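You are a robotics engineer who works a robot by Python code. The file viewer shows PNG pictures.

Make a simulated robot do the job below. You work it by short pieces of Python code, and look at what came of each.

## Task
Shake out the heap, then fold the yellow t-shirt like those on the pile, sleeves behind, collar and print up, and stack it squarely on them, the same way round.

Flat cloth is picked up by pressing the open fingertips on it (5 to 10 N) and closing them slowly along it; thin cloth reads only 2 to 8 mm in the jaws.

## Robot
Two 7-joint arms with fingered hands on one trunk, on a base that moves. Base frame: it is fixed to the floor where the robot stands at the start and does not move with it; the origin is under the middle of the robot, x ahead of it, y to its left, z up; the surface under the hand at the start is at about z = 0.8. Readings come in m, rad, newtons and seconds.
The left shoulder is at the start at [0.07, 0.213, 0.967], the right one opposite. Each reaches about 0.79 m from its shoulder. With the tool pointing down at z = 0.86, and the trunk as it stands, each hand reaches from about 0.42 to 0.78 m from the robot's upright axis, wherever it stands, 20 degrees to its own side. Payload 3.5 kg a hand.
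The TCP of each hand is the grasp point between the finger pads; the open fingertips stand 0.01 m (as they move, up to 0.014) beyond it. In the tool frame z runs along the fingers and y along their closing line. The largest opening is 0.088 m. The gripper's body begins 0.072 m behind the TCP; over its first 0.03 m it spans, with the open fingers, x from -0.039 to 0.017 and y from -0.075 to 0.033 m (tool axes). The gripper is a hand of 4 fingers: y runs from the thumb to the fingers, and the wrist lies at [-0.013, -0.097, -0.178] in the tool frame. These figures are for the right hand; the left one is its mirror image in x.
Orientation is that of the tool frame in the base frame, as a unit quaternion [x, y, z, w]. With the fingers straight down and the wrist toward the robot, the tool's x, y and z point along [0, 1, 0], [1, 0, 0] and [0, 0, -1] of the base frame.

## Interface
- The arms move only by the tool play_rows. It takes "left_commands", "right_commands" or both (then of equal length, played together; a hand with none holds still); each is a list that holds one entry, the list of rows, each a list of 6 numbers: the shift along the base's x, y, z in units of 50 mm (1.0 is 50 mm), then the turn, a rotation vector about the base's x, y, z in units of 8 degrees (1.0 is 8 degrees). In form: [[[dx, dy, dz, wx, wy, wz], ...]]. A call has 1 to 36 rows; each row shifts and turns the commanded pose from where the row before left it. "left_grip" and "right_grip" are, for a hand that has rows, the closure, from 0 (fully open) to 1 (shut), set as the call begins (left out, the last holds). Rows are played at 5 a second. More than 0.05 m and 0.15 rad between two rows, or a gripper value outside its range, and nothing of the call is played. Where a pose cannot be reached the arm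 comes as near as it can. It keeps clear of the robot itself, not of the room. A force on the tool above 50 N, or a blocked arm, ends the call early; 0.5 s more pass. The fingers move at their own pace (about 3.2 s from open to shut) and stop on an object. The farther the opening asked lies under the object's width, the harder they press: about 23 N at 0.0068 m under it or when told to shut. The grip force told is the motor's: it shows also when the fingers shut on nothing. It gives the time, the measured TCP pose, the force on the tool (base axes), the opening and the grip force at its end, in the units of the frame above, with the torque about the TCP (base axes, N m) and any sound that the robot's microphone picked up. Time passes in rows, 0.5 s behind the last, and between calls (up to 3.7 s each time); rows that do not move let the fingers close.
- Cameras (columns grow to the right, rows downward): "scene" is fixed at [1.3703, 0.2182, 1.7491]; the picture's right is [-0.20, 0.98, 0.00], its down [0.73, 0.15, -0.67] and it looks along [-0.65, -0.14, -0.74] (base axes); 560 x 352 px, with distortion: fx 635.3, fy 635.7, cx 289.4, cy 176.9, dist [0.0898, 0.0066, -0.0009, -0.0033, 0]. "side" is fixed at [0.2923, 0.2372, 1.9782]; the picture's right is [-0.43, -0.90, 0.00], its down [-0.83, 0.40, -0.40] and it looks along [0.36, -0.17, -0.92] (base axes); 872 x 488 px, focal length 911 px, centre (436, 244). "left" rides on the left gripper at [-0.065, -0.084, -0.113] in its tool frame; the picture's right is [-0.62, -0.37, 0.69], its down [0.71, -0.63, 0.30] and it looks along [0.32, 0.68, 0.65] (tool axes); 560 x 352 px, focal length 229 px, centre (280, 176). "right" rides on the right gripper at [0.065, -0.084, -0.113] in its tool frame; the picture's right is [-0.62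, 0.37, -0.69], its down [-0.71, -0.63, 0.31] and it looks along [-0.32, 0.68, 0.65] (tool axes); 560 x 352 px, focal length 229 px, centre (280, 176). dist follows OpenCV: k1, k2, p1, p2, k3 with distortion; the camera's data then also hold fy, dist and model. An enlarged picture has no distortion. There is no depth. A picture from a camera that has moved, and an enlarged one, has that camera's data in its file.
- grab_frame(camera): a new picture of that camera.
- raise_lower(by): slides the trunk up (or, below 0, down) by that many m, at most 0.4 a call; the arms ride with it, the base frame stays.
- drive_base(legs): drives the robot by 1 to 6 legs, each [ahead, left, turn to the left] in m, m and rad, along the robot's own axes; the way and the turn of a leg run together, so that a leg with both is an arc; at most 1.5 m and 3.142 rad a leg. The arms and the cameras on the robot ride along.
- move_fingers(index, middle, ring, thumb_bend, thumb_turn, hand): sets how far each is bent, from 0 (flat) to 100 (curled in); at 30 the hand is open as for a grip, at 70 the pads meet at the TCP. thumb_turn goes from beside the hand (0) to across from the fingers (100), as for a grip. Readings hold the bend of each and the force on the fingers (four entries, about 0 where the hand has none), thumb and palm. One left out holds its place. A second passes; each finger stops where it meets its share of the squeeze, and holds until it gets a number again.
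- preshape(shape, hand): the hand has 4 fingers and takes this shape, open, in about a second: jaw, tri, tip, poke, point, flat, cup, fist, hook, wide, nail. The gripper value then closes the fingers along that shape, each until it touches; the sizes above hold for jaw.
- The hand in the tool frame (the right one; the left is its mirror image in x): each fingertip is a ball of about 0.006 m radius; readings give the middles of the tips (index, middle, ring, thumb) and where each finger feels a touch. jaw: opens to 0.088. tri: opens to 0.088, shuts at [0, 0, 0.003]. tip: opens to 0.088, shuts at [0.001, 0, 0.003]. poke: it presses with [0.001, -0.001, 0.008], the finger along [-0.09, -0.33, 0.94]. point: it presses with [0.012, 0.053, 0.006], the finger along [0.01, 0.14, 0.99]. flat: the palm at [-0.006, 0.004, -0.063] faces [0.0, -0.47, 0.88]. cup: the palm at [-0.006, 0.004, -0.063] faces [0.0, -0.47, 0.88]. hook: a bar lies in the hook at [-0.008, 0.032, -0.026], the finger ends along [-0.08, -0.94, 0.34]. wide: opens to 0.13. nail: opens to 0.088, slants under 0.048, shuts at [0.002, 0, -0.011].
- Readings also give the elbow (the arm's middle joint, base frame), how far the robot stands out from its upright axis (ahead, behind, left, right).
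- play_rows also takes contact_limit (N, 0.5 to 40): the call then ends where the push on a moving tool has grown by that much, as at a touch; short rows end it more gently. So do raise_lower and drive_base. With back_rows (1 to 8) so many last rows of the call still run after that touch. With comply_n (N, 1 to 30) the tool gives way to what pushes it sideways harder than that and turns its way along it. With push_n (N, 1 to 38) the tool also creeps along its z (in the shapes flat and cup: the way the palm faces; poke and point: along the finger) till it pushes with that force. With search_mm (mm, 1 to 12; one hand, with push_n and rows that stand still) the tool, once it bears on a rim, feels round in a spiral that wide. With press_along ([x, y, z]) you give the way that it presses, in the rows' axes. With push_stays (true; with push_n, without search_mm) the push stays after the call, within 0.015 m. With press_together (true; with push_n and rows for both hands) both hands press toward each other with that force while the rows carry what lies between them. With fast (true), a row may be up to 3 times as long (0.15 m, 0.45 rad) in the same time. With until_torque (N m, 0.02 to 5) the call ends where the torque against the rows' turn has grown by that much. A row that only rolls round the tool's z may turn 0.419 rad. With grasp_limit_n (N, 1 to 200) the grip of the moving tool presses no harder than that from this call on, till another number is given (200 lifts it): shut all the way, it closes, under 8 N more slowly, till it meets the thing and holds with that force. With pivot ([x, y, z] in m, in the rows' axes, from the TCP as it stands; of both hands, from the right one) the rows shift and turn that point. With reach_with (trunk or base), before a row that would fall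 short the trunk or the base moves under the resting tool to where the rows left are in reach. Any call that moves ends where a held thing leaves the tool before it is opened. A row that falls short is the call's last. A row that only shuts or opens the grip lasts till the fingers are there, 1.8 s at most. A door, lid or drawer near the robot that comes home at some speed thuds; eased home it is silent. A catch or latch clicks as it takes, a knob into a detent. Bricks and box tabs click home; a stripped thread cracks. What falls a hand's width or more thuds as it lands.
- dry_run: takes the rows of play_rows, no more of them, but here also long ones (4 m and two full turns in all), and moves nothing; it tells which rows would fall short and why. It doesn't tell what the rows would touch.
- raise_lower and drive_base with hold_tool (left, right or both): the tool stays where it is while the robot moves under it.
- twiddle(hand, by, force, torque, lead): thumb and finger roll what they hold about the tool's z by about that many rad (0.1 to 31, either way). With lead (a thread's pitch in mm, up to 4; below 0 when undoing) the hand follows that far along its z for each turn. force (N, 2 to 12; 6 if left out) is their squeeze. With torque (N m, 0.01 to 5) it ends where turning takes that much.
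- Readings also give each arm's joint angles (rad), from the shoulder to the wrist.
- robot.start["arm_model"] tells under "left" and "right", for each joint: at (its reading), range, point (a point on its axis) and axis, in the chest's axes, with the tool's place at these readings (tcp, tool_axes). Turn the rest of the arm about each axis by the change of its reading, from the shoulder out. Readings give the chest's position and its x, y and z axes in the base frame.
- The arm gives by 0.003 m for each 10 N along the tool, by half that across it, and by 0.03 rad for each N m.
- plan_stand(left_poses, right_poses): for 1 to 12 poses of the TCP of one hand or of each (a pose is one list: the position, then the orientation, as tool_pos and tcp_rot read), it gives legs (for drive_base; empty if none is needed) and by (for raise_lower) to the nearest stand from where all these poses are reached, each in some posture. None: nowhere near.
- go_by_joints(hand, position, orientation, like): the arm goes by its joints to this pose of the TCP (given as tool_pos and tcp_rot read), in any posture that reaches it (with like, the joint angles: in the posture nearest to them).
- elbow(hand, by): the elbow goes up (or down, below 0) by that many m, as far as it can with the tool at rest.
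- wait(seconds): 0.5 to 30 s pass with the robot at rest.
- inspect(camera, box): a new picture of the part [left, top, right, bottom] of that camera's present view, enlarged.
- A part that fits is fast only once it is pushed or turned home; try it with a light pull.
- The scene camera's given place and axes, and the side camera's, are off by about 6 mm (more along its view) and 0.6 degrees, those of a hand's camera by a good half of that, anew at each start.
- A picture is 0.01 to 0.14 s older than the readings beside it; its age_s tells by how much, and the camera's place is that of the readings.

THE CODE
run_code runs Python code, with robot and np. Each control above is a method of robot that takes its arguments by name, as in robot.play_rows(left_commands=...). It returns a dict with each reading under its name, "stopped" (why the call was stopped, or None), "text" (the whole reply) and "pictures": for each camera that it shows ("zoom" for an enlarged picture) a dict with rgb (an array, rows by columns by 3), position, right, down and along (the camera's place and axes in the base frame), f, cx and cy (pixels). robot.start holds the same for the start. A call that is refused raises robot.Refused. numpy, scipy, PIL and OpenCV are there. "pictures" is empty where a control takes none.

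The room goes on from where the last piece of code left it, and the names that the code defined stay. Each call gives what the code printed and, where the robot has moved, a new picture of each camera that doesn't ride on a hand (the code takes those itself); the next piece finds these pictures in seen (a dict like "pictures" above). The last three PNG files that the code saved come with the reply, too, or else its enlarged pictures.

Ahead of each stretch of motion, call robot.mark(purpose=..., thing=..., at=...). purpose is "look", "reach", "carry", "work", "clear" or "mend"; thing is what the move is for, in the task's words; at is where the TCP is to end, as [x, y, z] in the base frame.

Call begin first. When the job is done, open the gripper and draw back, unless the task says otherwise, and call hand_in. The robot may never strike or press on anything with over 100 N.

Request:
begin()

```text
The code runs in /workdir/runs/start0.
t: 0.0
left_tool_pos: [0.4292, 0.1362, 1.0087]
left_tcp_rot: [0.708, 0.706, -0.003, 0.001]
left_force: [0.0, 0.0, 0.0]
left_torque: [0.0, 0.0, 0.0]
left_gripper_width: 0.0878
left_gripper_force: 0.0
left_shape: jaw
left_bend: [30.0, 30.0, 30.0, 30.0, 97.0]
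left_finger forces: [0.1, 0.0, 0.0, 0.1, 0.0, 0.0]
left_fingertips: [[-0.005, 0.0487, 0.0027], [0.0095, 0.0504, 0.0031], [0.0225, 0.05, -0.0004], [-0.0002, -0.0498, 0.0012]]
left_joint angles: [2.773, 0.565, 1.183, 2.007, 1.3, -0.391, -0.166]
left_elbow: [0.1749, 0.348, 1.2092]
right_tool_pos: [0.5295, -0.1837, 1.0431]
right_tcp_rot: [0.705, 0.709, -0.001, -0.001]
right_force: [0.0, 0.0, 0.0]
right_torque: [0.0, 0.0, 0.0]
right_gripper_width: 0.0878
right_gripper_force: 0.0
right_shape: jaw
right_bend: [30.0, 30.0, 30.0, 30.0, 97.0]
right_finger forces: [0.0, 0.0, 0.0, 0.1, 0.0, 0.0]
right_fingertips: [[0.0053, 0.0487, 0.0016], [-0.0084, 0.0493, 0.0029], [-0.0231, 0.0499, 0.0006], [0.0005, -0.0497, 0.0015]]
right_joint angles: [2.681, 0.463, 0.976, 1.504, 1.22, -0.438, -0.581]
right_elbow: [0.2059, -0.323, 1.2061]
trunk travel left (down, up): [-0.53, 0.31]
robot x, y, heading: [-0.0019, 0.0006, 0.002]
stands out: [0.59, 0.26, 0.42, 0.4]
chest position: [0.0025, -0.0001, 0.9666]
chest axes: [[1.0, 0.0, -0.0026], [0.0, 1.0, 0.0], [0.0026, 0.0, 1.0]]
at 0 s; pictures: scene, side
```

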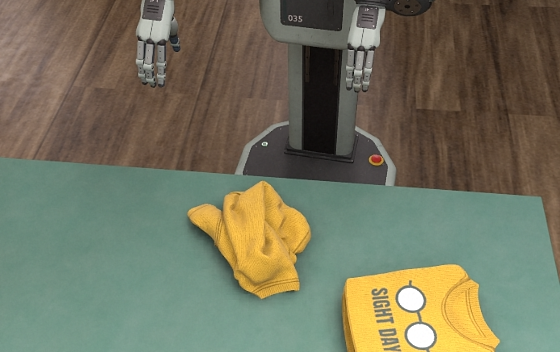

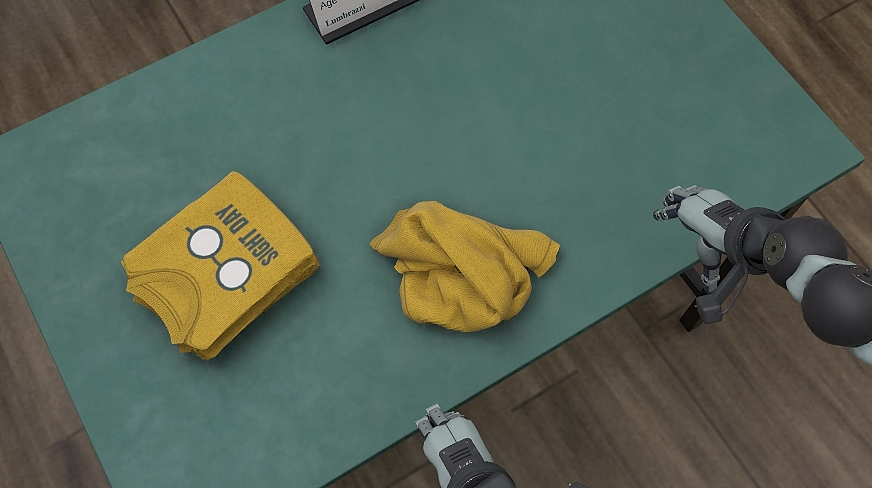

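```python
import json
s=robot.start
print([k for k in s.keys()])
for k,p in s['pictures'].items():
    print(k,{kk:(v if kk!='rgb' else v.shape) for kk,v in p.items()})
print(s['arm_model'])
from PIL import Image
def save(p,name): Image.fromarray(p['rgb'].astype('uint8')).save(name)
r=robot.inspect(camera='side',box=[350,170,590,350]); save(r['pictures']['zoom'],'a.png')
print({kk:(v if kk!='rgb' else v.shape) for kk,v in r['pictures']['zoom'].items()})
r=robot.inspect(camera='side',box=[100,160,340,370]); save(r['pictures']['zoom'],'b.png')
r=robot.inspect(camera='scene',box=[170,160,340,310]); save(r['pictures']['zoom'],'c.png')
```

```text
['stopped', 'text', 't', 'left_tool_pos', 'left_tcp_rot', 'left_force', 'left_torque', 'left_gripper_width', 'left_gripper_force', 'left_shape', 'left_bend', 'left_finger forces', 'left_fingertips', 'left_joint angles', 'left_elbow', 'right_tool_pos', 'right_tcp_rot', 'right_force', 'right_torque', 'right_gripper_width', 'right_gripper_force', 'right_shape', 'right_bend', 'right_finger forces', 'right_fingertips', 'right_joint angles', 'right_elbow', 'trunk travel left (down, up)', 'robot x, y, heading', 'stands out', 'chest position', 'chest axes', 'pictures', 'arm_model']
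scene {'position': array([1.3703, 0.2182, 1.7491]), 'right': array([-0.2037,  0.979 ,  0.    ]), 'down': array([ 0.7281,  0.1515, -0.6686]), 'along': array([-0.6545, -0.1362, -0.7437]), 'f': 635.3, 'cx': 289.4, 'cy': 176.9, 'fy': 635.7, 'dist': array([ 0.0898,  0.0066, -0.0009, -0.0033,  0.    ]), 'model': 'radial', 'age_s': 0.031, 'rgb': (352, 560, 3)}
right {'position': array([ 0.4443, -0.1193,  1.1567]), 'right': array([ 0.3725, -0.6189,  0.6916]), 'down': array([-0.6265, -0.7175, -0.3046]), 'along': array([ 0.6847, -0.3198, -0.6549]), 'f': 229.2, 'cx': 280.0, 'cy': 176.0, 'age_s': 0.026, 'rgb': (352, 560, 3)}
left {'position': array([0.3441, 0.0707, 1.1211]), 'right': array([-0.3727, -0.6226, -0.688 ]), 'down': array([-0.6296,  0.7143, -0.3053]), 'along': array([ 0.6816,  0.3194, -0.6584]), 'f': 229.2, 'cx': 280.0, 'cy': 176.0, 'age_s': 0.024, 'rgb': (352, 560, 3)}
side {'position': array([0.2923, 0.2372, 1.9782]), 'right': array([-0.4322, -0.9018,  0.    ]), 'down': array([-0.8259,  0.3959, -0.4014]), 'along': array([ 0.362 , -0.1735, -0.9159]), 'f': 910.6, 'cx': 436.0, 'cy': 244.0, 'age_s': 0.029, 'rgb': (488, 872, 3)}
{'left': {'at': [2.77246, 0.56584, 1.18246, 2.00626, 1.30044, -0.39113, -0.16546], 'range': [[-1.15192, 2.96706], [-0.40143, 2.56563], [-2.56563, 2.56563], [0.03491, 2.51327], [-1.46608, 1.46608], [-2.00713, 2.00713], [-3.00197, 3.00197]], 'point': [[0.0675, 0.1454, 0.0003], [0.0675, 0.2129, 0.0003], [0.0943, 0.2604, 0.0701], [0.1722, 0.3485, 0.2424], [0.265, 0.146, 0.2591], [0.327, 0.1502, 0.2221], [0.3601, 0.1499, 0.1782]], 'axis': [[0.0, -1.0, 0.0], [-0.9336, 0.0, 0.3584], [-0.3025, -0.5361, -0.7881], [0.7914, 0.3196, -0.5212], [0.4984, 0.1564, 0.8527], [0.1299, -0.986, 0.105], [-0.6024, 0.0056, 0.7981]], 'slides': [False, False, False, False, False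, False, False], 'tcp': [0.424, 0.1364, 0.0445], 'tool_axes': [[0.0016, 1.0, -0.0058], [1.0, -0.0016, 0.0008], [0.0008, -0.0058, -1.0]]}, 'right': {'at': [2.6817, 0.46321, 0.97651, 1.50378, 1.22068, -0.43738, -0.58102], 'range': [[-1.15192, 2.96706], [-0.40143, 2.56563], [-2.56563, 2.56563], [0.03491, 2.51327], [-1.46608, 1.46608], [-2.00713, 2.00713], [-3.00197, 3.00197]], 'point': [[0.0675, -0.1454, 0.0003], [0.0675, -0.2128, 0.0003], [0.1025, -0.2524, 0.0714], [0.2034, -0.3233, 0.2397], [0.3666, -0.1803, 0.2933], [0.4267, -0.1968, 0.2566], [0.46, -0.1965, 0.2129]], 'axis': [[0.0, -1.0, 0.0], [0.8972, 0.0, -0.4416], [0.3951, -0.4468, 0.8027], [-0.6328, 0.501, 0.5904], [-0.3496, 0.4954, -0.7952], [-0.4319, -0.8384, -0.3325], [0.605, 0.0041, -0.7962]], 'slides': [False, False, False, False, False, False, False], 'tcp': [0.5242, -0.1835, 0.0792], 'tool_axes': [[-0.0061, 1.0, 0.0005], [1.0, 0.0061, 0.004], [0.004, 0.0005, -1.0]]}}
{'position': array([0.2923, 0.2372, 1.9782]), 'right': array([-0.4322, -0.9018,  0.    ]), 'down': array([-0.8259,  0.3959, -0.4014]), 'along': array([ 0.362 , -0.1735, -0.9159]), 'f': 2468.8, 'cx': 343.8, 'cy': 200.6, 'age_s': 0.029, 'rgb': (488, 872, 3)}
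at 0 s; pictures: a.png, b.png, c.png
```

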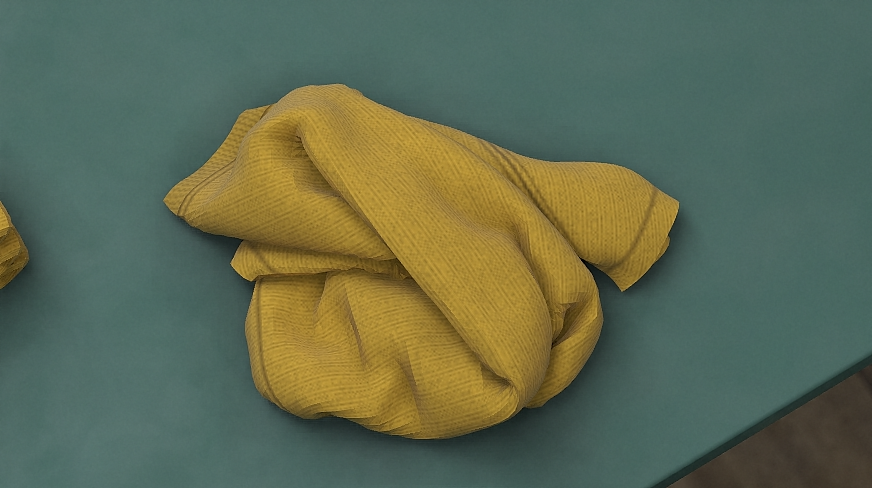

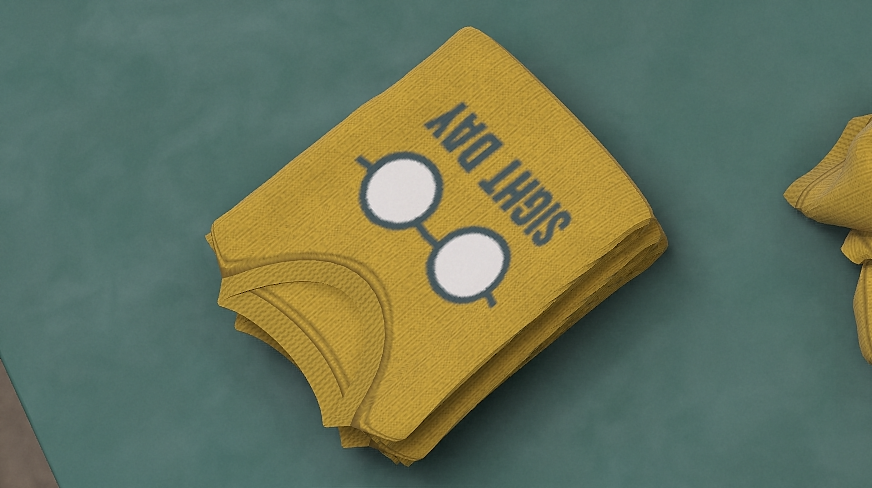

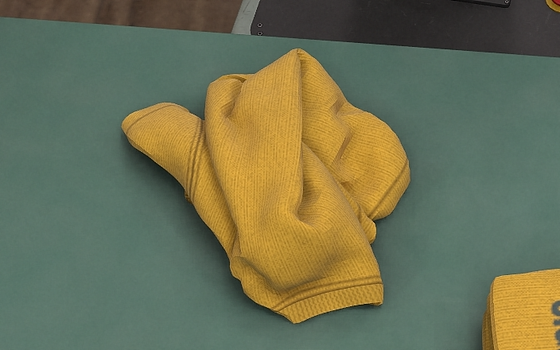

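```python
import cv2
from scipy.spatial.transform import Rotation as R
from PIL import ImageDraw
def proj(p,X):
    X=np.asarray(X,float); d=X-p['position']
    x=d@p['right'];y=d@p['down'];z=d@p['along']
    x=x/z;y=y/z
    if 'dist' in p and p.get('dist') is not None:
        k1,k2,p1,p2,k3=p['dist']; r2=x*x+y*y; k=1+k1*r2+k2*r2**2+k3*r2**3
        x,y=x*k+2*p1*x*y+p2*(r2+2*x*x), y*k+p1*(r2+2*y*y)+2*p2*x*y
    return np.stack([p['f']*x+p['cx'],p.get('fy',p['f'])*y+p['cy']],-1)
def ray(p,u,v):
    x=(u-p['cx'])/p['f'];y=(v-p['cy'])/p.get('fy',p['f'])
    if 'dist' in p and p.get('dist') is not None:
        x,y=cv2.undistortPoints(np.array([[[x,y]]],float),np.eye(3),np.array(p['dist'],float))[0,0]
    d=x*p['right']+y*p['down']+p['along']; return d/np.linalg.norm(d)
def onz(p,u,v,z=0.8):
    d=ray(p,u,v); return p['position']+d*(z-p['position'][2])/d[2]
def tri(*obs):
    A=np.zeros((3,3));b=np.zeros(3)
    for p,u,v in obs:
        d=ray(p,u,v);M=np.eye(3)-np.outer(d,d);A+=M;b+=M@p['position']
    X=np.linalg.solve(A,b)
    return X,[np.round(proj(p,X)-[u,v],1) for p,u,v in obs]
def top(p,name=None,x=(0.4,1.2),y=(-0.6,0.65),z=0.8,ppm=900,grid=0.05):
    W=int((y[1]-y[0])*ppm);H=int((x[1]-x[0])*ppm)
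    uu,vv=np.meshgrid(np.arange(W),np.arange(H))
    X=np.stack([x[1]-vv/ppm,y[1]-uu/ppm,np.full(uu.shape,z)],-1)
    m=proj(p,X).astype(np.float32)
    im=cv2.remap(p['rgb'].astype('uint8'),m[...,0],m[...,1],cv2.INTER_CUBIC)
    if grid:
        ov=im.copy()
        for gx in np.arange(np.ceil(x[0]/grid)*grid,x[1],grid):
            v=int(round((x[1]-gx)*ppm)); cv2.line(ov,(0,v),(W,v),(255,255,255),1)
        for gy in np.arange(np.ceil(y[0]/grid)*grid,y[1],grid):
            u=int(round((y[1]-gy)*ppm)); cv2.line(ov,(u,0),(u,H),(255,255,255),1)
        im=cv2.addWeighted(ov,0.25,im,0.75,0)
        for gx in np.arange(np.ceil(x[0]/grid)*grid,x[1],grid):
            v=int(round((x[1]-gx)*ppm)); cv2.putText(im,'%.2f'%gx,(2,v+4),0,0.38,(255,255,255),1,cv2.LINE_AA)
        for gy in np.arange(np.ceil(y[0]/grid)*grid,y[1],grid):
            u=int(round((y[1]-gy)*ppm)); cv2.putText(im,'%.2f'%gy,(u-16,12),0,0.33,(255,255,255),1,cv2.LINE_AA)
    if name: Image.fromarray(im).save(name)
    return im
P0=s['pictures']
top(P0['side'],'a.png',x=(0.35,1.3),y=(-0.7,0.75),ppm=800);top(P0['scene'],'b.png',x=(0.35,1.3),y=(-0.7,0.75),ppm=800)
a=np.hstack([P0['left']['rgb'],P0['right']['rgb']]);Image.fromarray(a.astype('uint8')).save('c.png')
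```

```text
at 0 s; pictures: a.png, b.png, c.png
```

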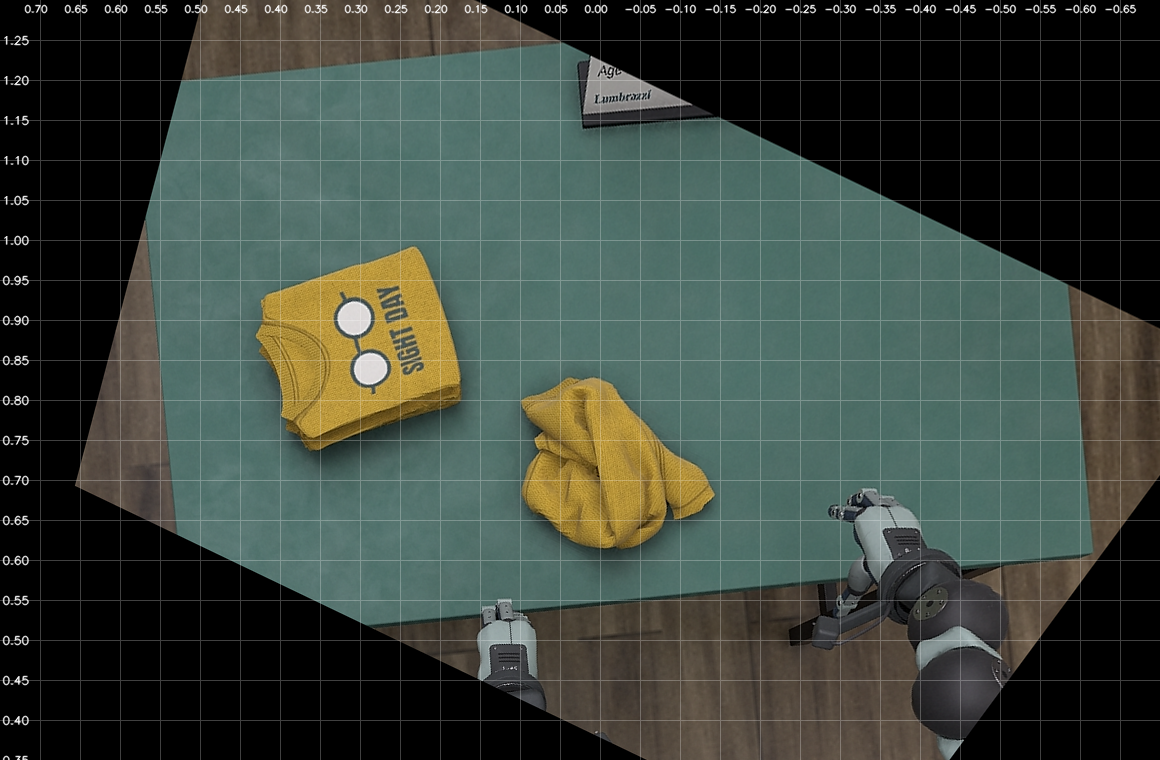

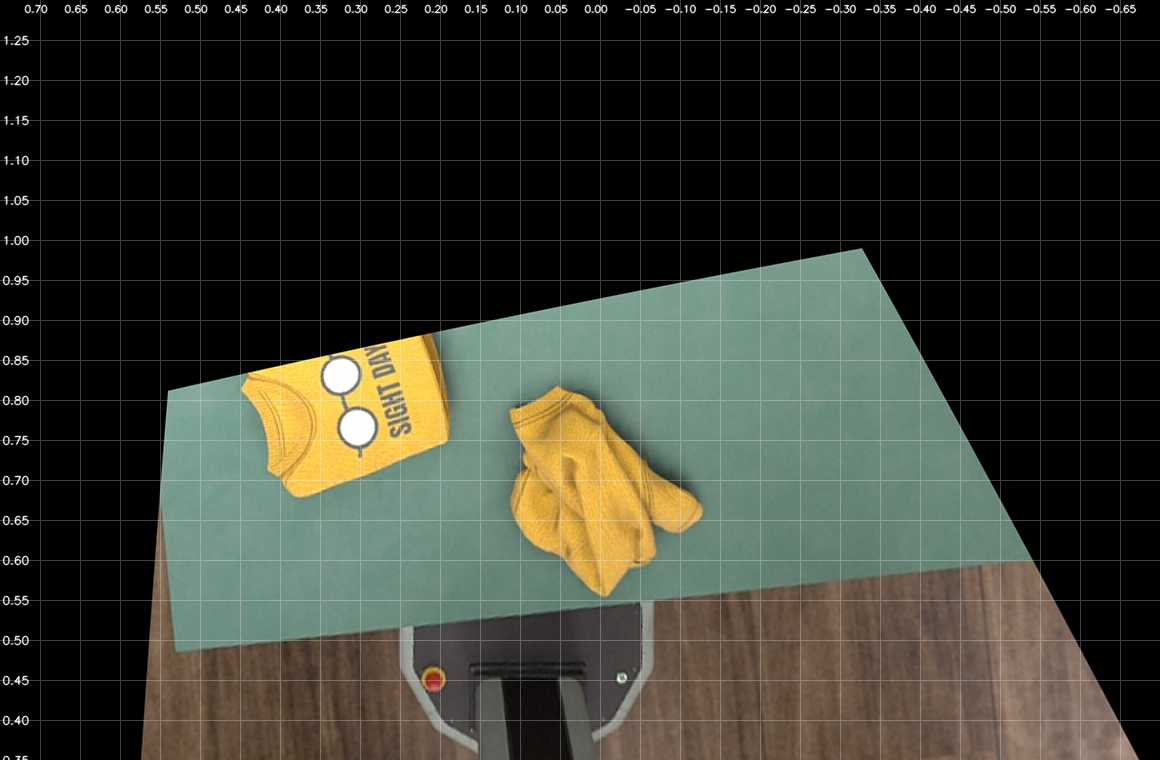

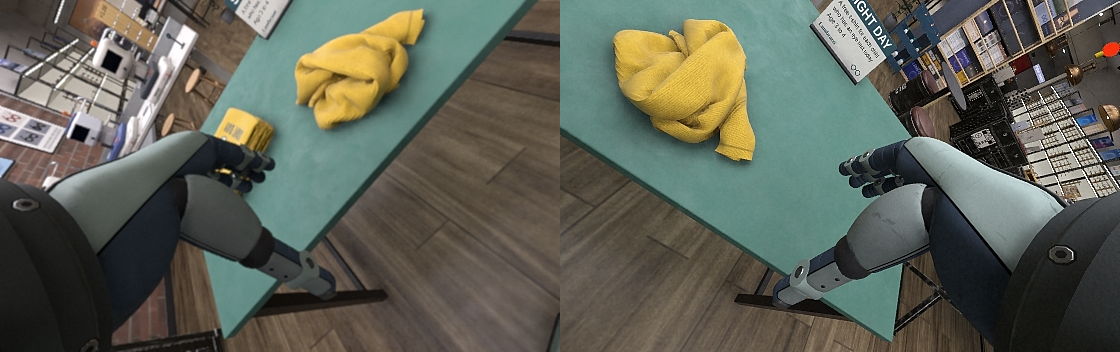

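```python
def zoom(cam,box,name=None):
    p=robot.inspect(camera=cam,box=[int(b) for b in box])['pictures']['zoom']
    if name: save(p,name)
    return p
zl=zoom('left',[280,0,440,140]); zr=zoom('right',[40,5,210,170])
def up(im,k): return cv2.resize(im.astype('uint8'),None,fx=k,fy=k,interpolation=cv2.INTER_CUBIC)
Image.fromarray(up(zl['rgb'],2)).save('a.png');Image.fromarray(up(zr['rgb'],2)).save('b.png')
zl2=zoom('left',[200,90,300,170]);Image.fromarray(up(zl2['rgb'],2)).save('c.png')
```

```text
at 0 s; pictures: a.png, b.png, c.png
```

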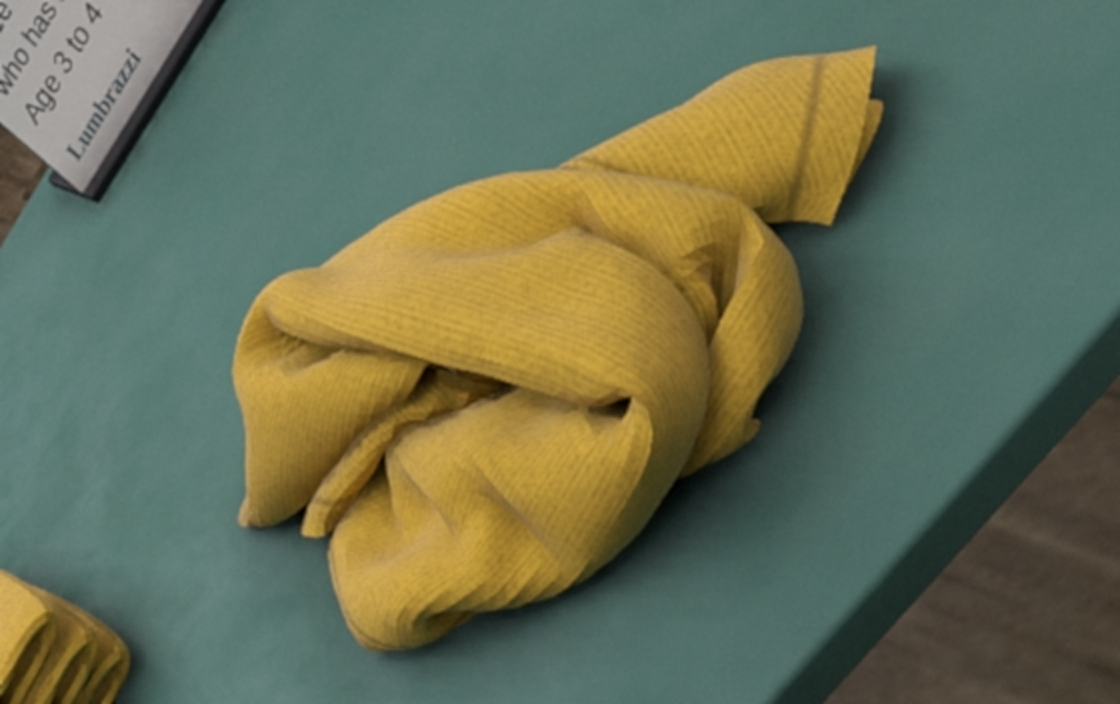

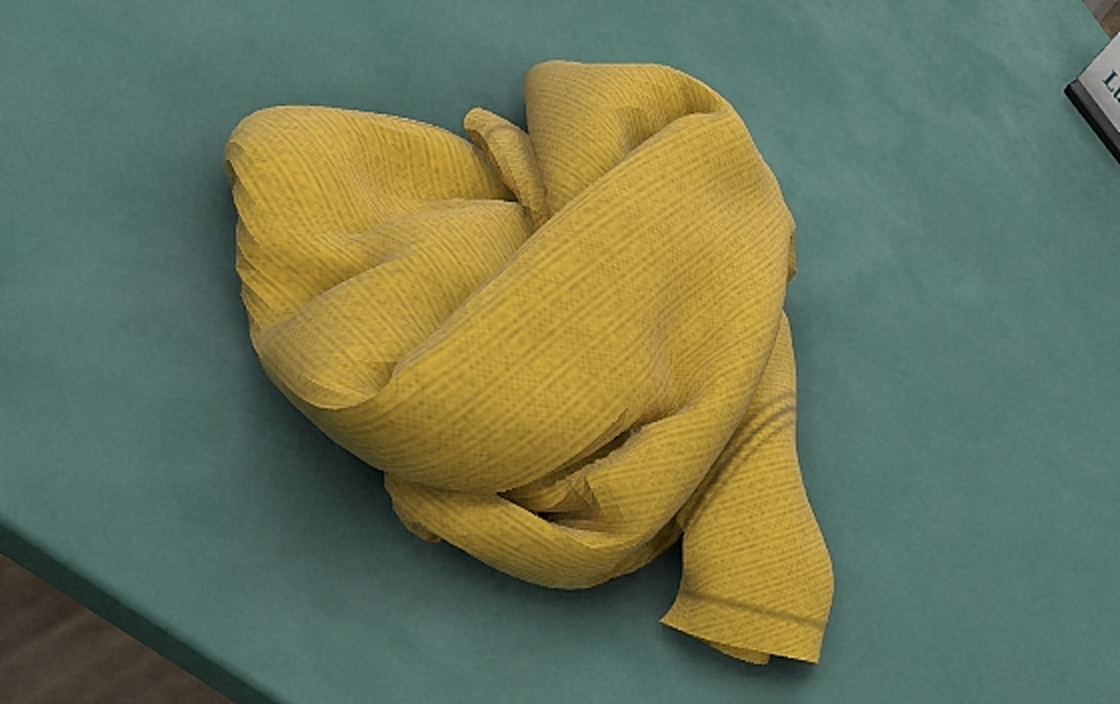

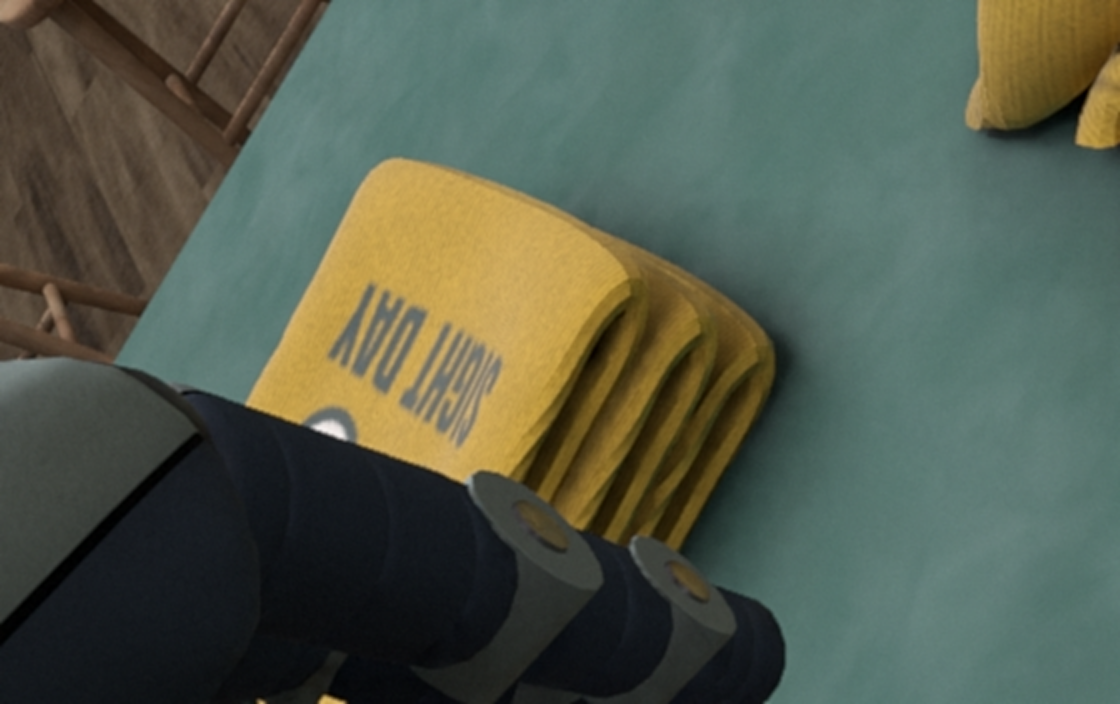

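```python
zs=zoom('scene',[215,235,315,305]);Image.fromarray(up(zs['rgb'],2)).save('a.png')
zd=zoom('side',[360,190,490,290]);Image.fromarray(up(zd['rgb'],1.4)).save('b.png')
zs2=zoom('scene',[180,185,280,265]);Image.fromarray(up(zs2['rgb'],2)).save('c.png')
```

```text
at 0 s; pictures: a.png, b.png, c.png
```

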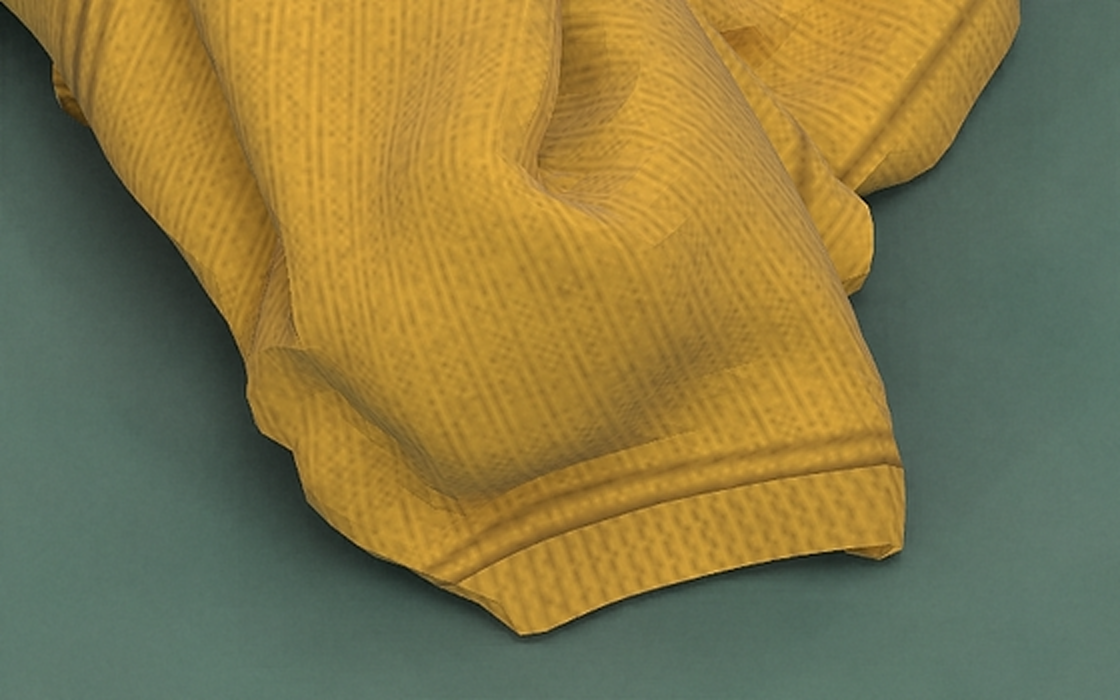

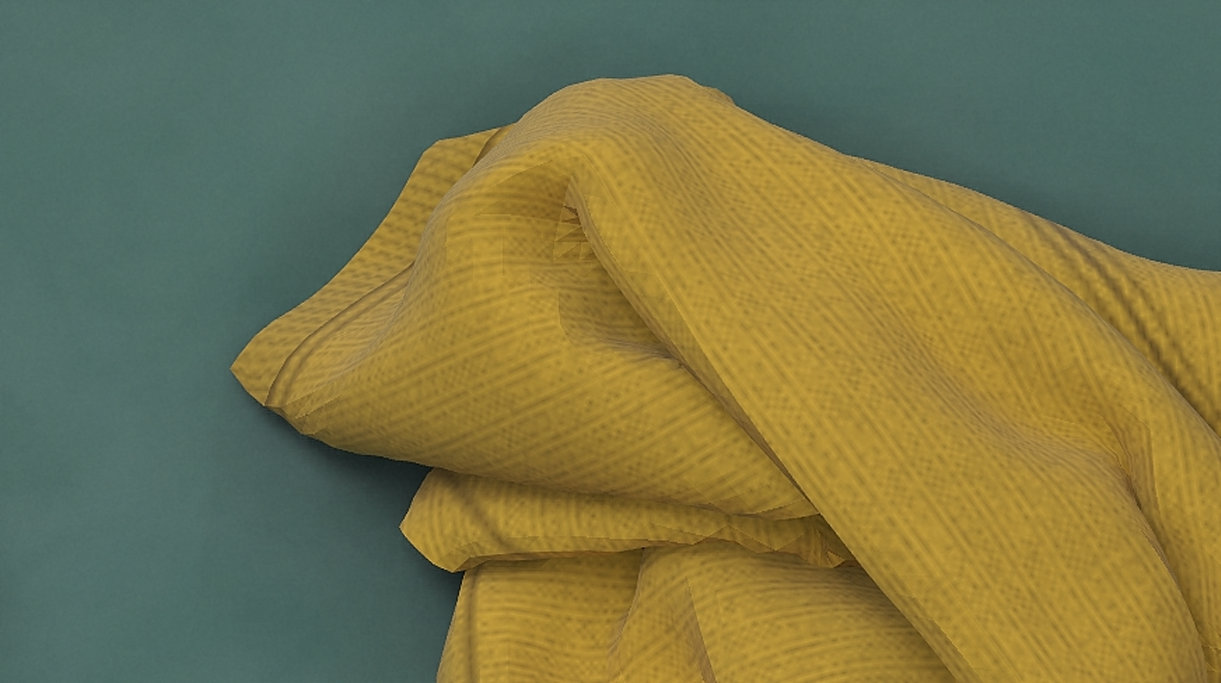

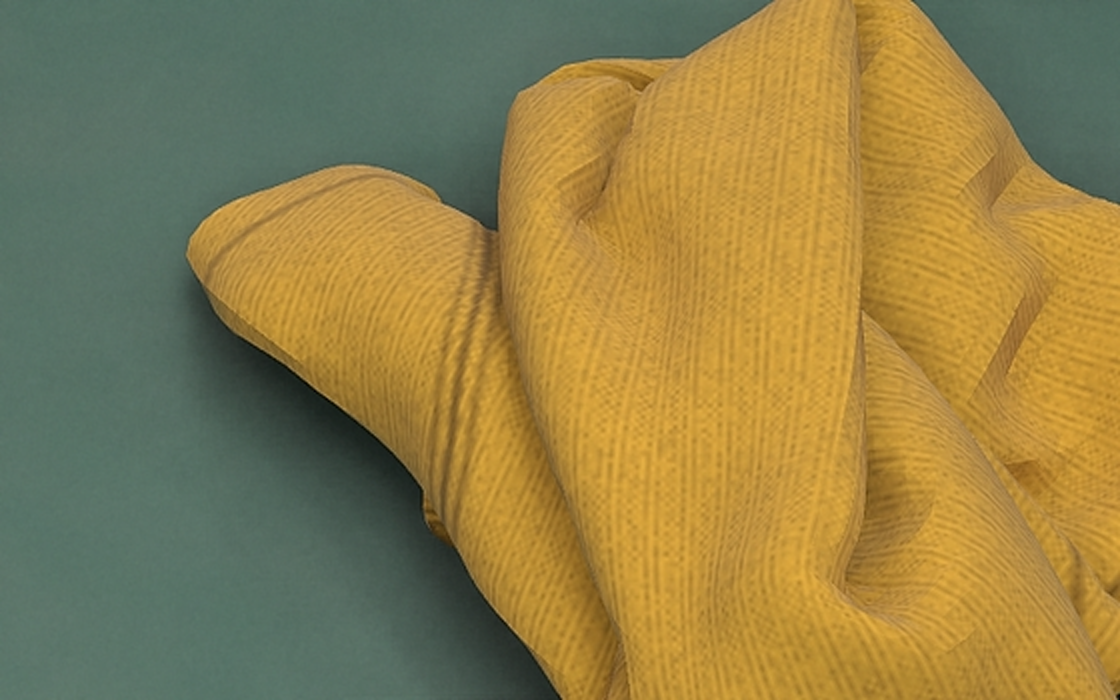

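```python
print('collar tip L',tri((zs,900/2,553/2),(zd,232/1.4,370/1.4)))
print('collar tip R',tri((zs,525/2,633/2),(zd,435/1.4,142/1.4)))
print('collar seam L',tri((zs,900/2,465/2),(zd,268/1.4,405/1.4)))
za=zoom('side',[350,170,590,350])
print('sleeve corner',tri((za,622,291),(zl,833/2,223/2),(zr,662/2,622/2)))
print('sleeve corner2',tri((za,679,203),(zl,876/2,46/2),(zr,818/2,662/2)))
print('sleeve corner2',tri((za,679,203),(zl,876/2,46/2),(zr,818/2,662/2),(zs2,188/2,255/2)))
print('other sleeve',tri((zd,402/1.4,525/1.4),(zl,305/2,535/2)))
# pile
zp=zoom('side',[100,160,340,370]); zq=zoom('scene',[330,250,510,352],'a.png'); save(zp,'b.png')
print('table corner', tri((P0['side'],863,159),(P0['right'],893-560,339)))
print('table corner2', tri((P0['scene'],541,197),(P0['left'],226,338)))
```

```text
collar tip L (array([0.79415765, 0.10747388, 0.80886102]), [array([-21.9,  -5.2]), array([-24.2,  11.5])])
collar tip R (array([0.82272525, 0.04842634, 0.80952121]), [array([-22.1,  -5.7]), array([-23.5,  12.1])])
collar seam L (array([0.78102683, 0.10480488, 0.81548393]), [array([-21.8,  -5.2]), array([-24.4,  11.7])])
sleeve corner (array([ 0.64302387, -0.08971904,  0.80371125]), [array([ 2.6, 12.2]), array([-7.8,  2.7]), array([8.8, 1.6])])
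sleeve corner2 (array([ 0.67163817, -0.13658909,  0.81197013]), [array([ 1.3, 10.9]), array([-7.9,  4. ]), array([7.5, 2.2])])
sleeve corner2 (array([ 0.67239282, -0.13362271,  0.80946735]), [array([-5.1, 13.9]), array([-11.6,  11.4]), array([ 4., -0.]), array([-22.7,  -8.4])])
other sleeve (array([0.7522549 , 0.08161045, 0.79799888]), [array([-1.4,  1. ]), array([ 0.3, -0.5])])
table corner (array([ 0.61133204, -0.61817323,  0.79187973]), [array([0.2, 0.1]), array([ 0. , -0.1])])
table corner2 (array([0.49114192, 0.52649717, 0.79535424]), [array([-3.3,  2.7]), array([-3. ,  3.5])])
at 0 s; pictures: a.png, b.png
```

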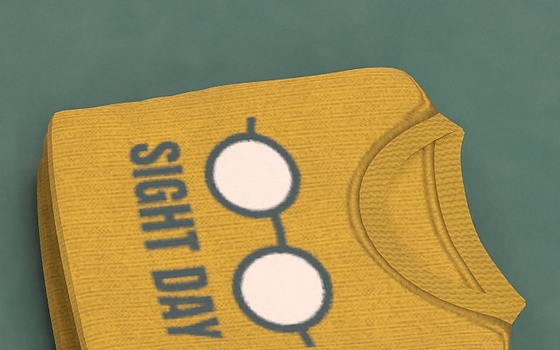

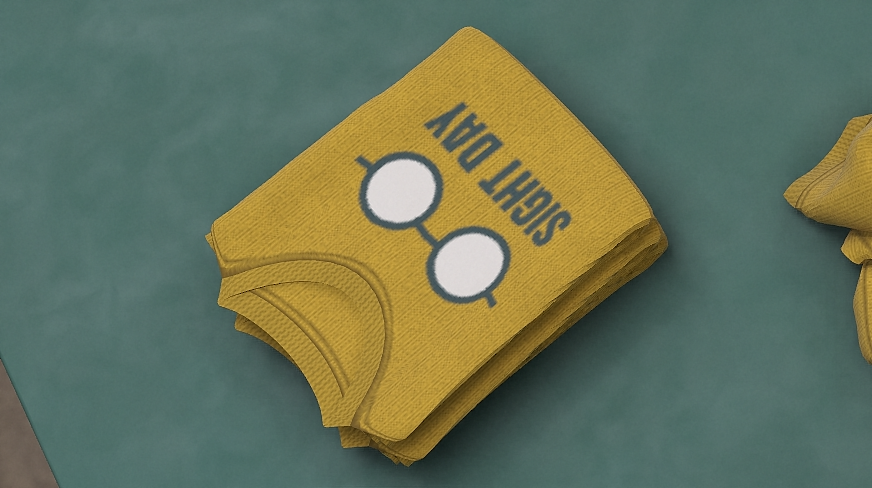

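```python
print('glass1',tri((zq,252,175),(zp,468,264)));print('glass2',tri((zq,284,290),(zp,401,190)))
print('collar tip',tri((zq,463,132),(zp,325,427)));print('collar tip2',tri((zq,526,302),(zp,219,304)))
def tips(r,h):
    return np.array(r[h+'_tool_pos'])+R.from_quat(r[h+'_tcp_rot']).apply(np.array(r[h+'_fingertips']))
def marked(p,pts,k=1):
    im=up(p['rgb'],k).copy()
    for X in pts:
        u,v=(proj(p,X)+0.5)*k-0.5
        rr=0.006*p['f']/np.linalg.norm(X-p['position'])*k
        cv2.circle(im,(int(round(u)),int(round(v))),int(round(rr)),(255,0,0),1,cv2.LINE_AA)
    return im
T=np.vstack([tips(s,'left'),tips(s,'right')])
z1=zoom('scene',[115,30,205,95]);z2=zoom('scene',[315,40,405,105])
Image.fromarray(np.vstack([marked(z1,T,2),marked(z2,T,2)])).save('a.png')
z3=zoom('side',[620,170,790,310]);z4=zoom('side',[370,390,520,480])
Image.fromarray(np.vstack([marked(z3,T,1.3),marked(z4,T,1.3)])).save('b.png')
```

```text
glass1 (array([0.80882502, 0.29132545, 0.86627334]), [array([-13.3,  -2.2]), array([-11.4,   4. ])])
glass2 (array([0.86939907, 0.31089945, 0.86492123]), [array([-15.8,  -2.8]), array([-12.9,   4.2])])
collar tip (array([0.75599777, 0.39715789, 0.85848102]), [array([-14.1,  -1.7]), array([-12.8,   3.9])])
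collar tip2 (array([0.84991053, 0.4273494 , 0.86091712]), [array([-15.8,  -2.1]), array([-13.2,   3.4])])
at 0 s; pictures: a.png, b.png
```

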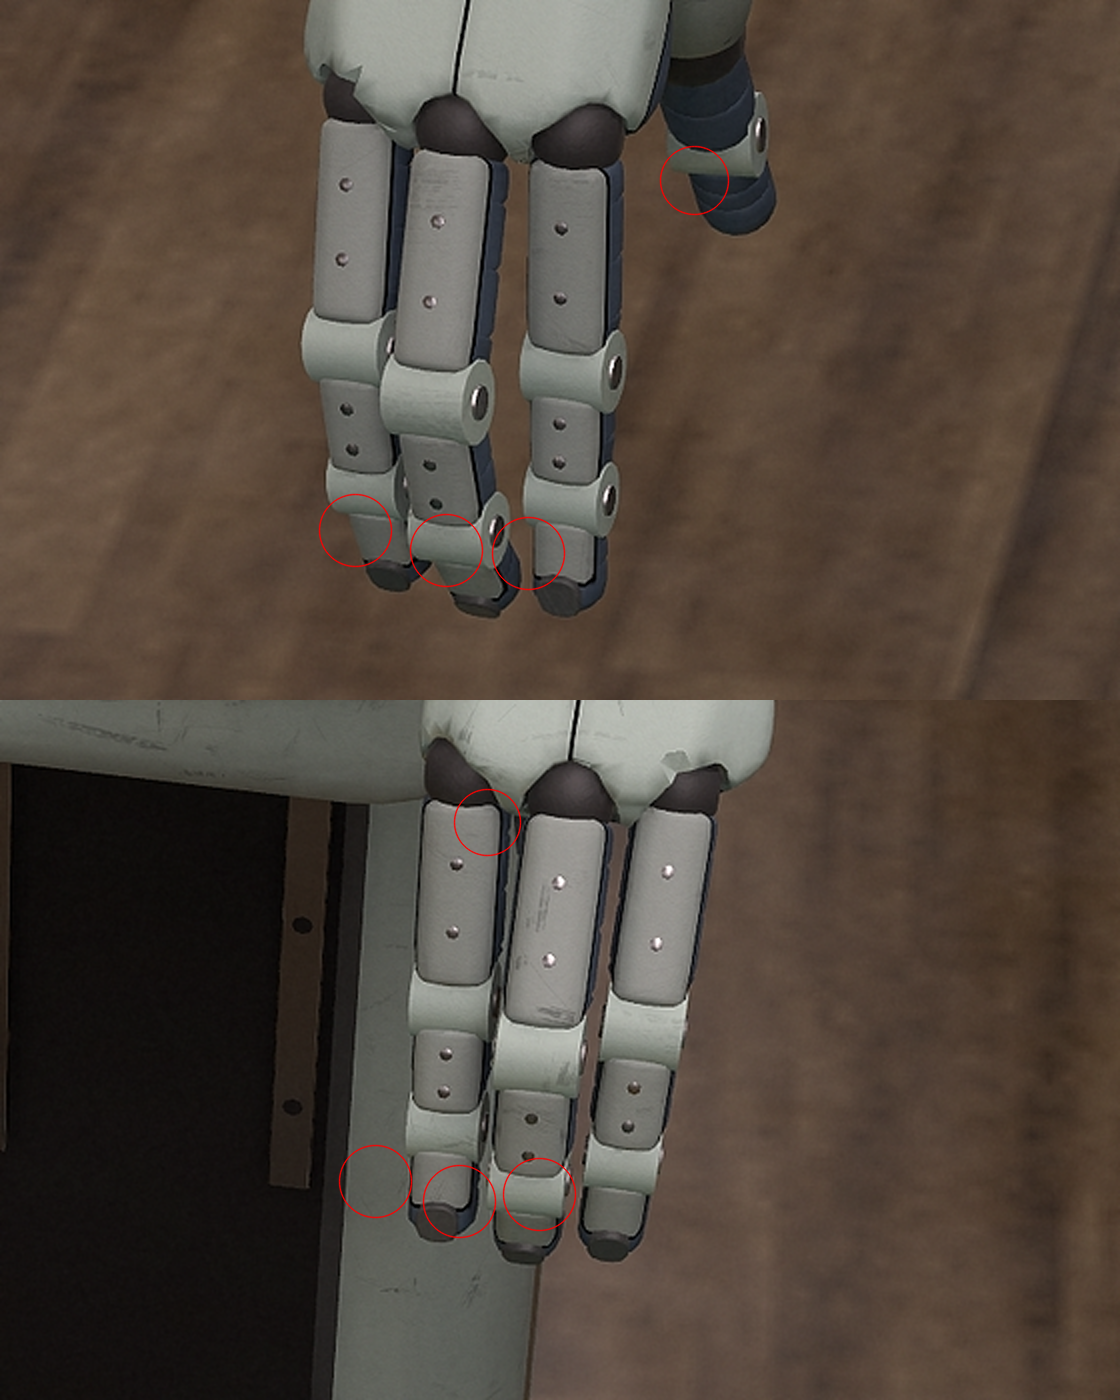

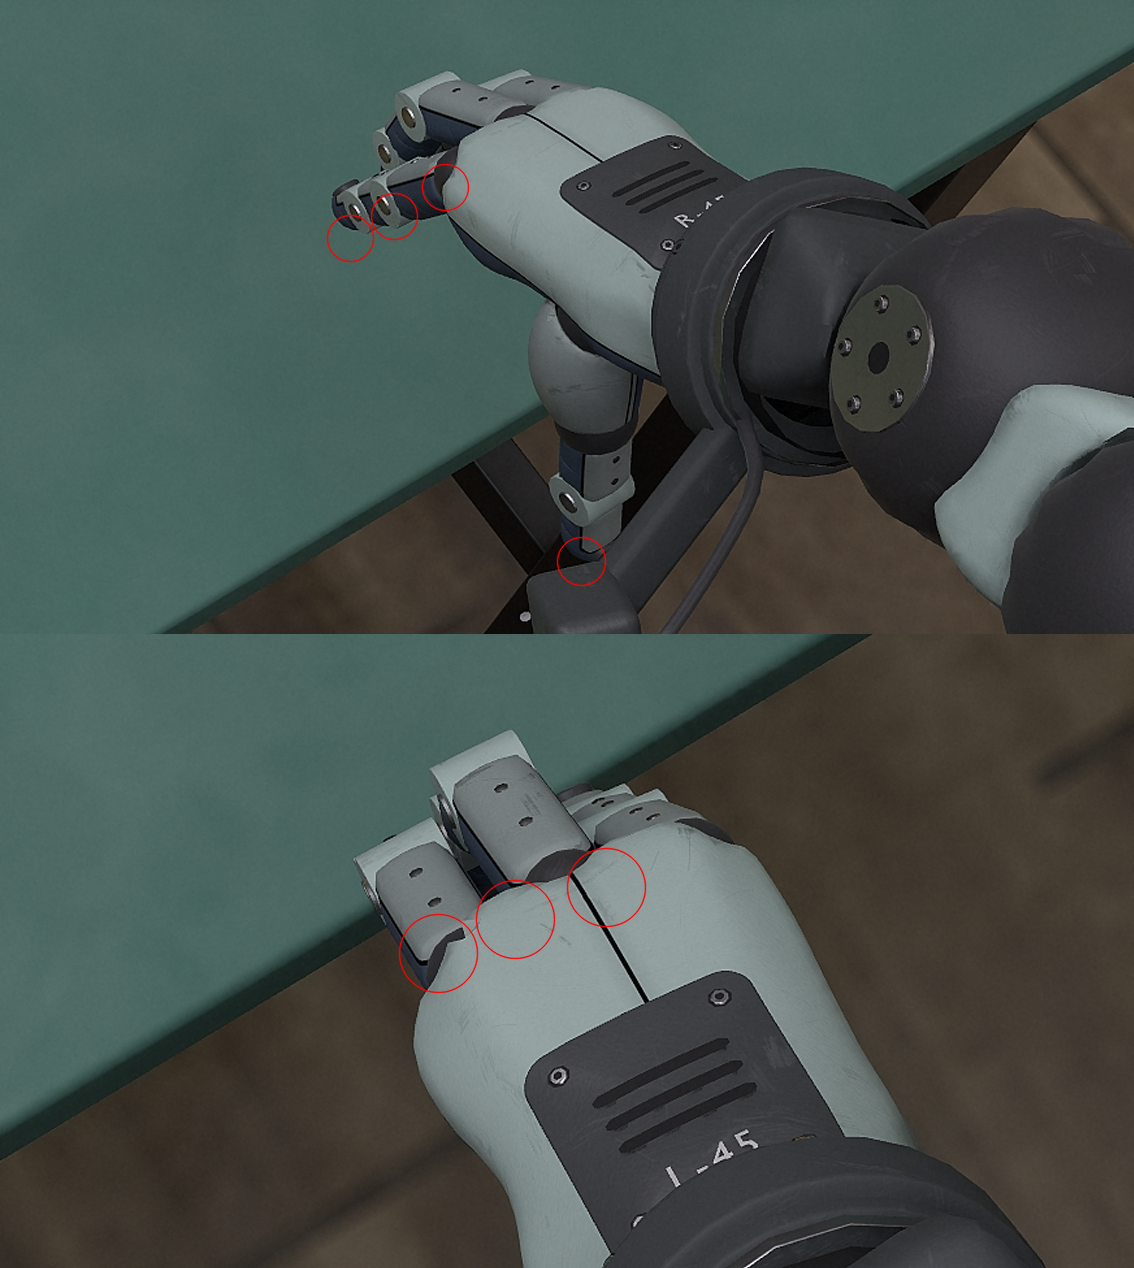

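```python
from scipy.optimize import least_squares
TL=tips(s,'left');TR=tips(s,'right')
known=[('scene',z1,TR[3],738/2,200/2),('scene',z1,TR[0],570/2,580/2),('scene',z1,TR[1],484/2,580/2),('scene',z1,TR[2],396/2,556/2),
('scene',z2,TL[0],442/2,(1205-700)/2),('scene',z2,TL[1],527/2,(1226-700)/2),('scene',z2,TL[2],612/2,(1224-700)/2),
('side',z3,TR[0],352/1.3,206/1.3),('side',z3,TR[3],583/1.3,535/1.3)]
tracks=[[('scene',zs,900/2,553/2),('side',zd,232/1.4,370/1.4)],[('scene',zs,525/2,633/2),('side',zd,435/1.4,142/1.4)],
[('side',za,622,291),('left',zl,833/2,223/2),('right',zr,662/2,622/2)],[('side',za,679,203),('left',zl,876/2,46/2),('right',zr,818/2,662/2)],
[('side',P0['side'],863,159),('right',P0['right'],333,339)],[('scene',P0['scene'],541,197),('left',P0['left'],226,338)],
[('scene',zq,252,175),('side',zp,468,264)],[('scene',zq,284,290),('side',zp,401,190)],[('scene',zq,463,132),('side',zp,325,427)],[('scene',zq,526,302),('side',zp,219,304)]]
cams=['scene','side','left','right']
def corr(p,c):
    q=dict(p);Rm=R.from_rotvec(c[3:]);q['position']=p['position']+c[:3]
    for k in('right','down','along'):q[k]=Rm.apply(p[k])
    return q
def res(v):
    C={n:v[6*i:6*i+6] for i,n in enumerate(cams)};o=[]
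    for n in cams:
        k=1 if n in('scene','side') else 0.8
        o+=list(C[n][:3]/(0.005*k))+list(C[n][3:]/(0.007*k))
    for n,p,X,u,w in known:
        q=corr(p,C[n]);o+=list((proj(q,X)-[u,w])/p['f']*np.linalg.norm(X-p['position'])/0.004)
    for j,t in enumerate(tracks):
        X=v[24+3*j:27+3*j]
        for n,p,u,w in t:
            q=corr(p,C[n]);o+=list((proj(q,X)-[u,w])/p['f']*np.linalg.norm(X-p['position'])/0.0015)
    o.append((v[24+3*4+2]-v[24+3*5+2])/0.003)
    return np.array(o)
v0=np.concatenate([np.zeros(24)]+[tri(*[(p,u,w) for n,p,u,w in t])[0] for t in tracks])
sol=least_squares(res,v0);np.set_printoptions(precision=4,suppress=True,linewidth=150)
CAL={n:sol.x[6*i:6*i+6] for i,n in enumerate(cams)};print(CAL);print(sol.x[24:].reshape(-1,3));print(np.round(sol.fun,1))
```

```text
{'scene': array([-0.0037, -0.0029, -0.0023, -0.0069,  0.0009,  0.0025]), 'side': array([-0.0023,  0.0009, -0.001 ,  0.0009,  0.0051,  0.0049]), 'left': array([-0.0013,  0.0041,  0.0023,  0.0055,  0.0004,  0.0028]), 'right': array([ 0.0006, -0.002 ,  0.0001,  0.0009, -0.0007, -0.0047])}
[[ 0.7876  0.1039  0.8033]
 [ 0.8166  0.0448  0.8043]
 [ 0.6421 -0.0877  0.8012]
 [ 0.6699 -0.1344  0.8108]
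 [ 0.6037 -0.6038  0.8037]
 [ 0.4884  0.5174  0.8031]
 [ 0.8014  0.2886  0.8598]
 [ 0.862   0.3085  0.8578]
 [ 0.7478  0.3947  0.8514]
 [ 0.8418  0.4254  0.8531]]
[-0.7 -0.6 -0.5 -1.   0.1  0.4 -0.5  0.2 -0.2  0.1  0.7  0.7 -0.3  1.   0.6  1.   0.1  0.5  0.1 -0.5  0.   0.2 -0.1 -0.8  0.3  0.2  0.4 -0.   0.6
 -0.1  0.4  0.  -0.4 -0.2 -0.4 -0.2 -0.6 -0.5  0.   0.3 -0.1 -0.  -0.  -0.  -0.   0.   0.1  0.   0.1 -0.   0.1  0.3  0.   0.1  0.3 -0.1  0.   0.1
 -0.   0.   0.1 -0.  -0.1 -0.3 -0.2  0.2 -0.2  0.2 -0.2  0.1  0.4  0.1  0.4 -0.1 -0.2 -0.  -0.2  0.1  0.   0.   0.  -0.  -0.1 -0.  -0.1  0.   0.2]
at 0 s; pictures: none, as the robot has not moved
```

```python
def Z(cam,box,name=None):
    p=zoom(cam,box,name)
    return corr(p,CAL[cam]) if cam in('scene','side') else p
def G(cam):
    p=robot.grab_frame(camera=cam)['pictures'][cam]
    return corr(p,CAL[cam]) if cam in('scene','side') else p
zpc=corr(zp,CAL['side'])
top(zpc,'a.png',x=(0.68,1.0),y=(0.12,0.48),z=0.856,ppm=3000,grid=0.02)
top(corr(za,CAL['side']),'b.png',x=(0.56,0.86),y=(-0.18,0.16),z=0.815,ppm=3000,grid=0.02)
top(corr(zoom('scene',[170,160,340,310]),CAL['scene']),'c.png',x=(0.56,0.86),y=(-0.18,0.16),z=0.815,ppm=3000,grid=0.02)
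```

```text
at 0 s; pictures: a.png, b.png, c.png
```

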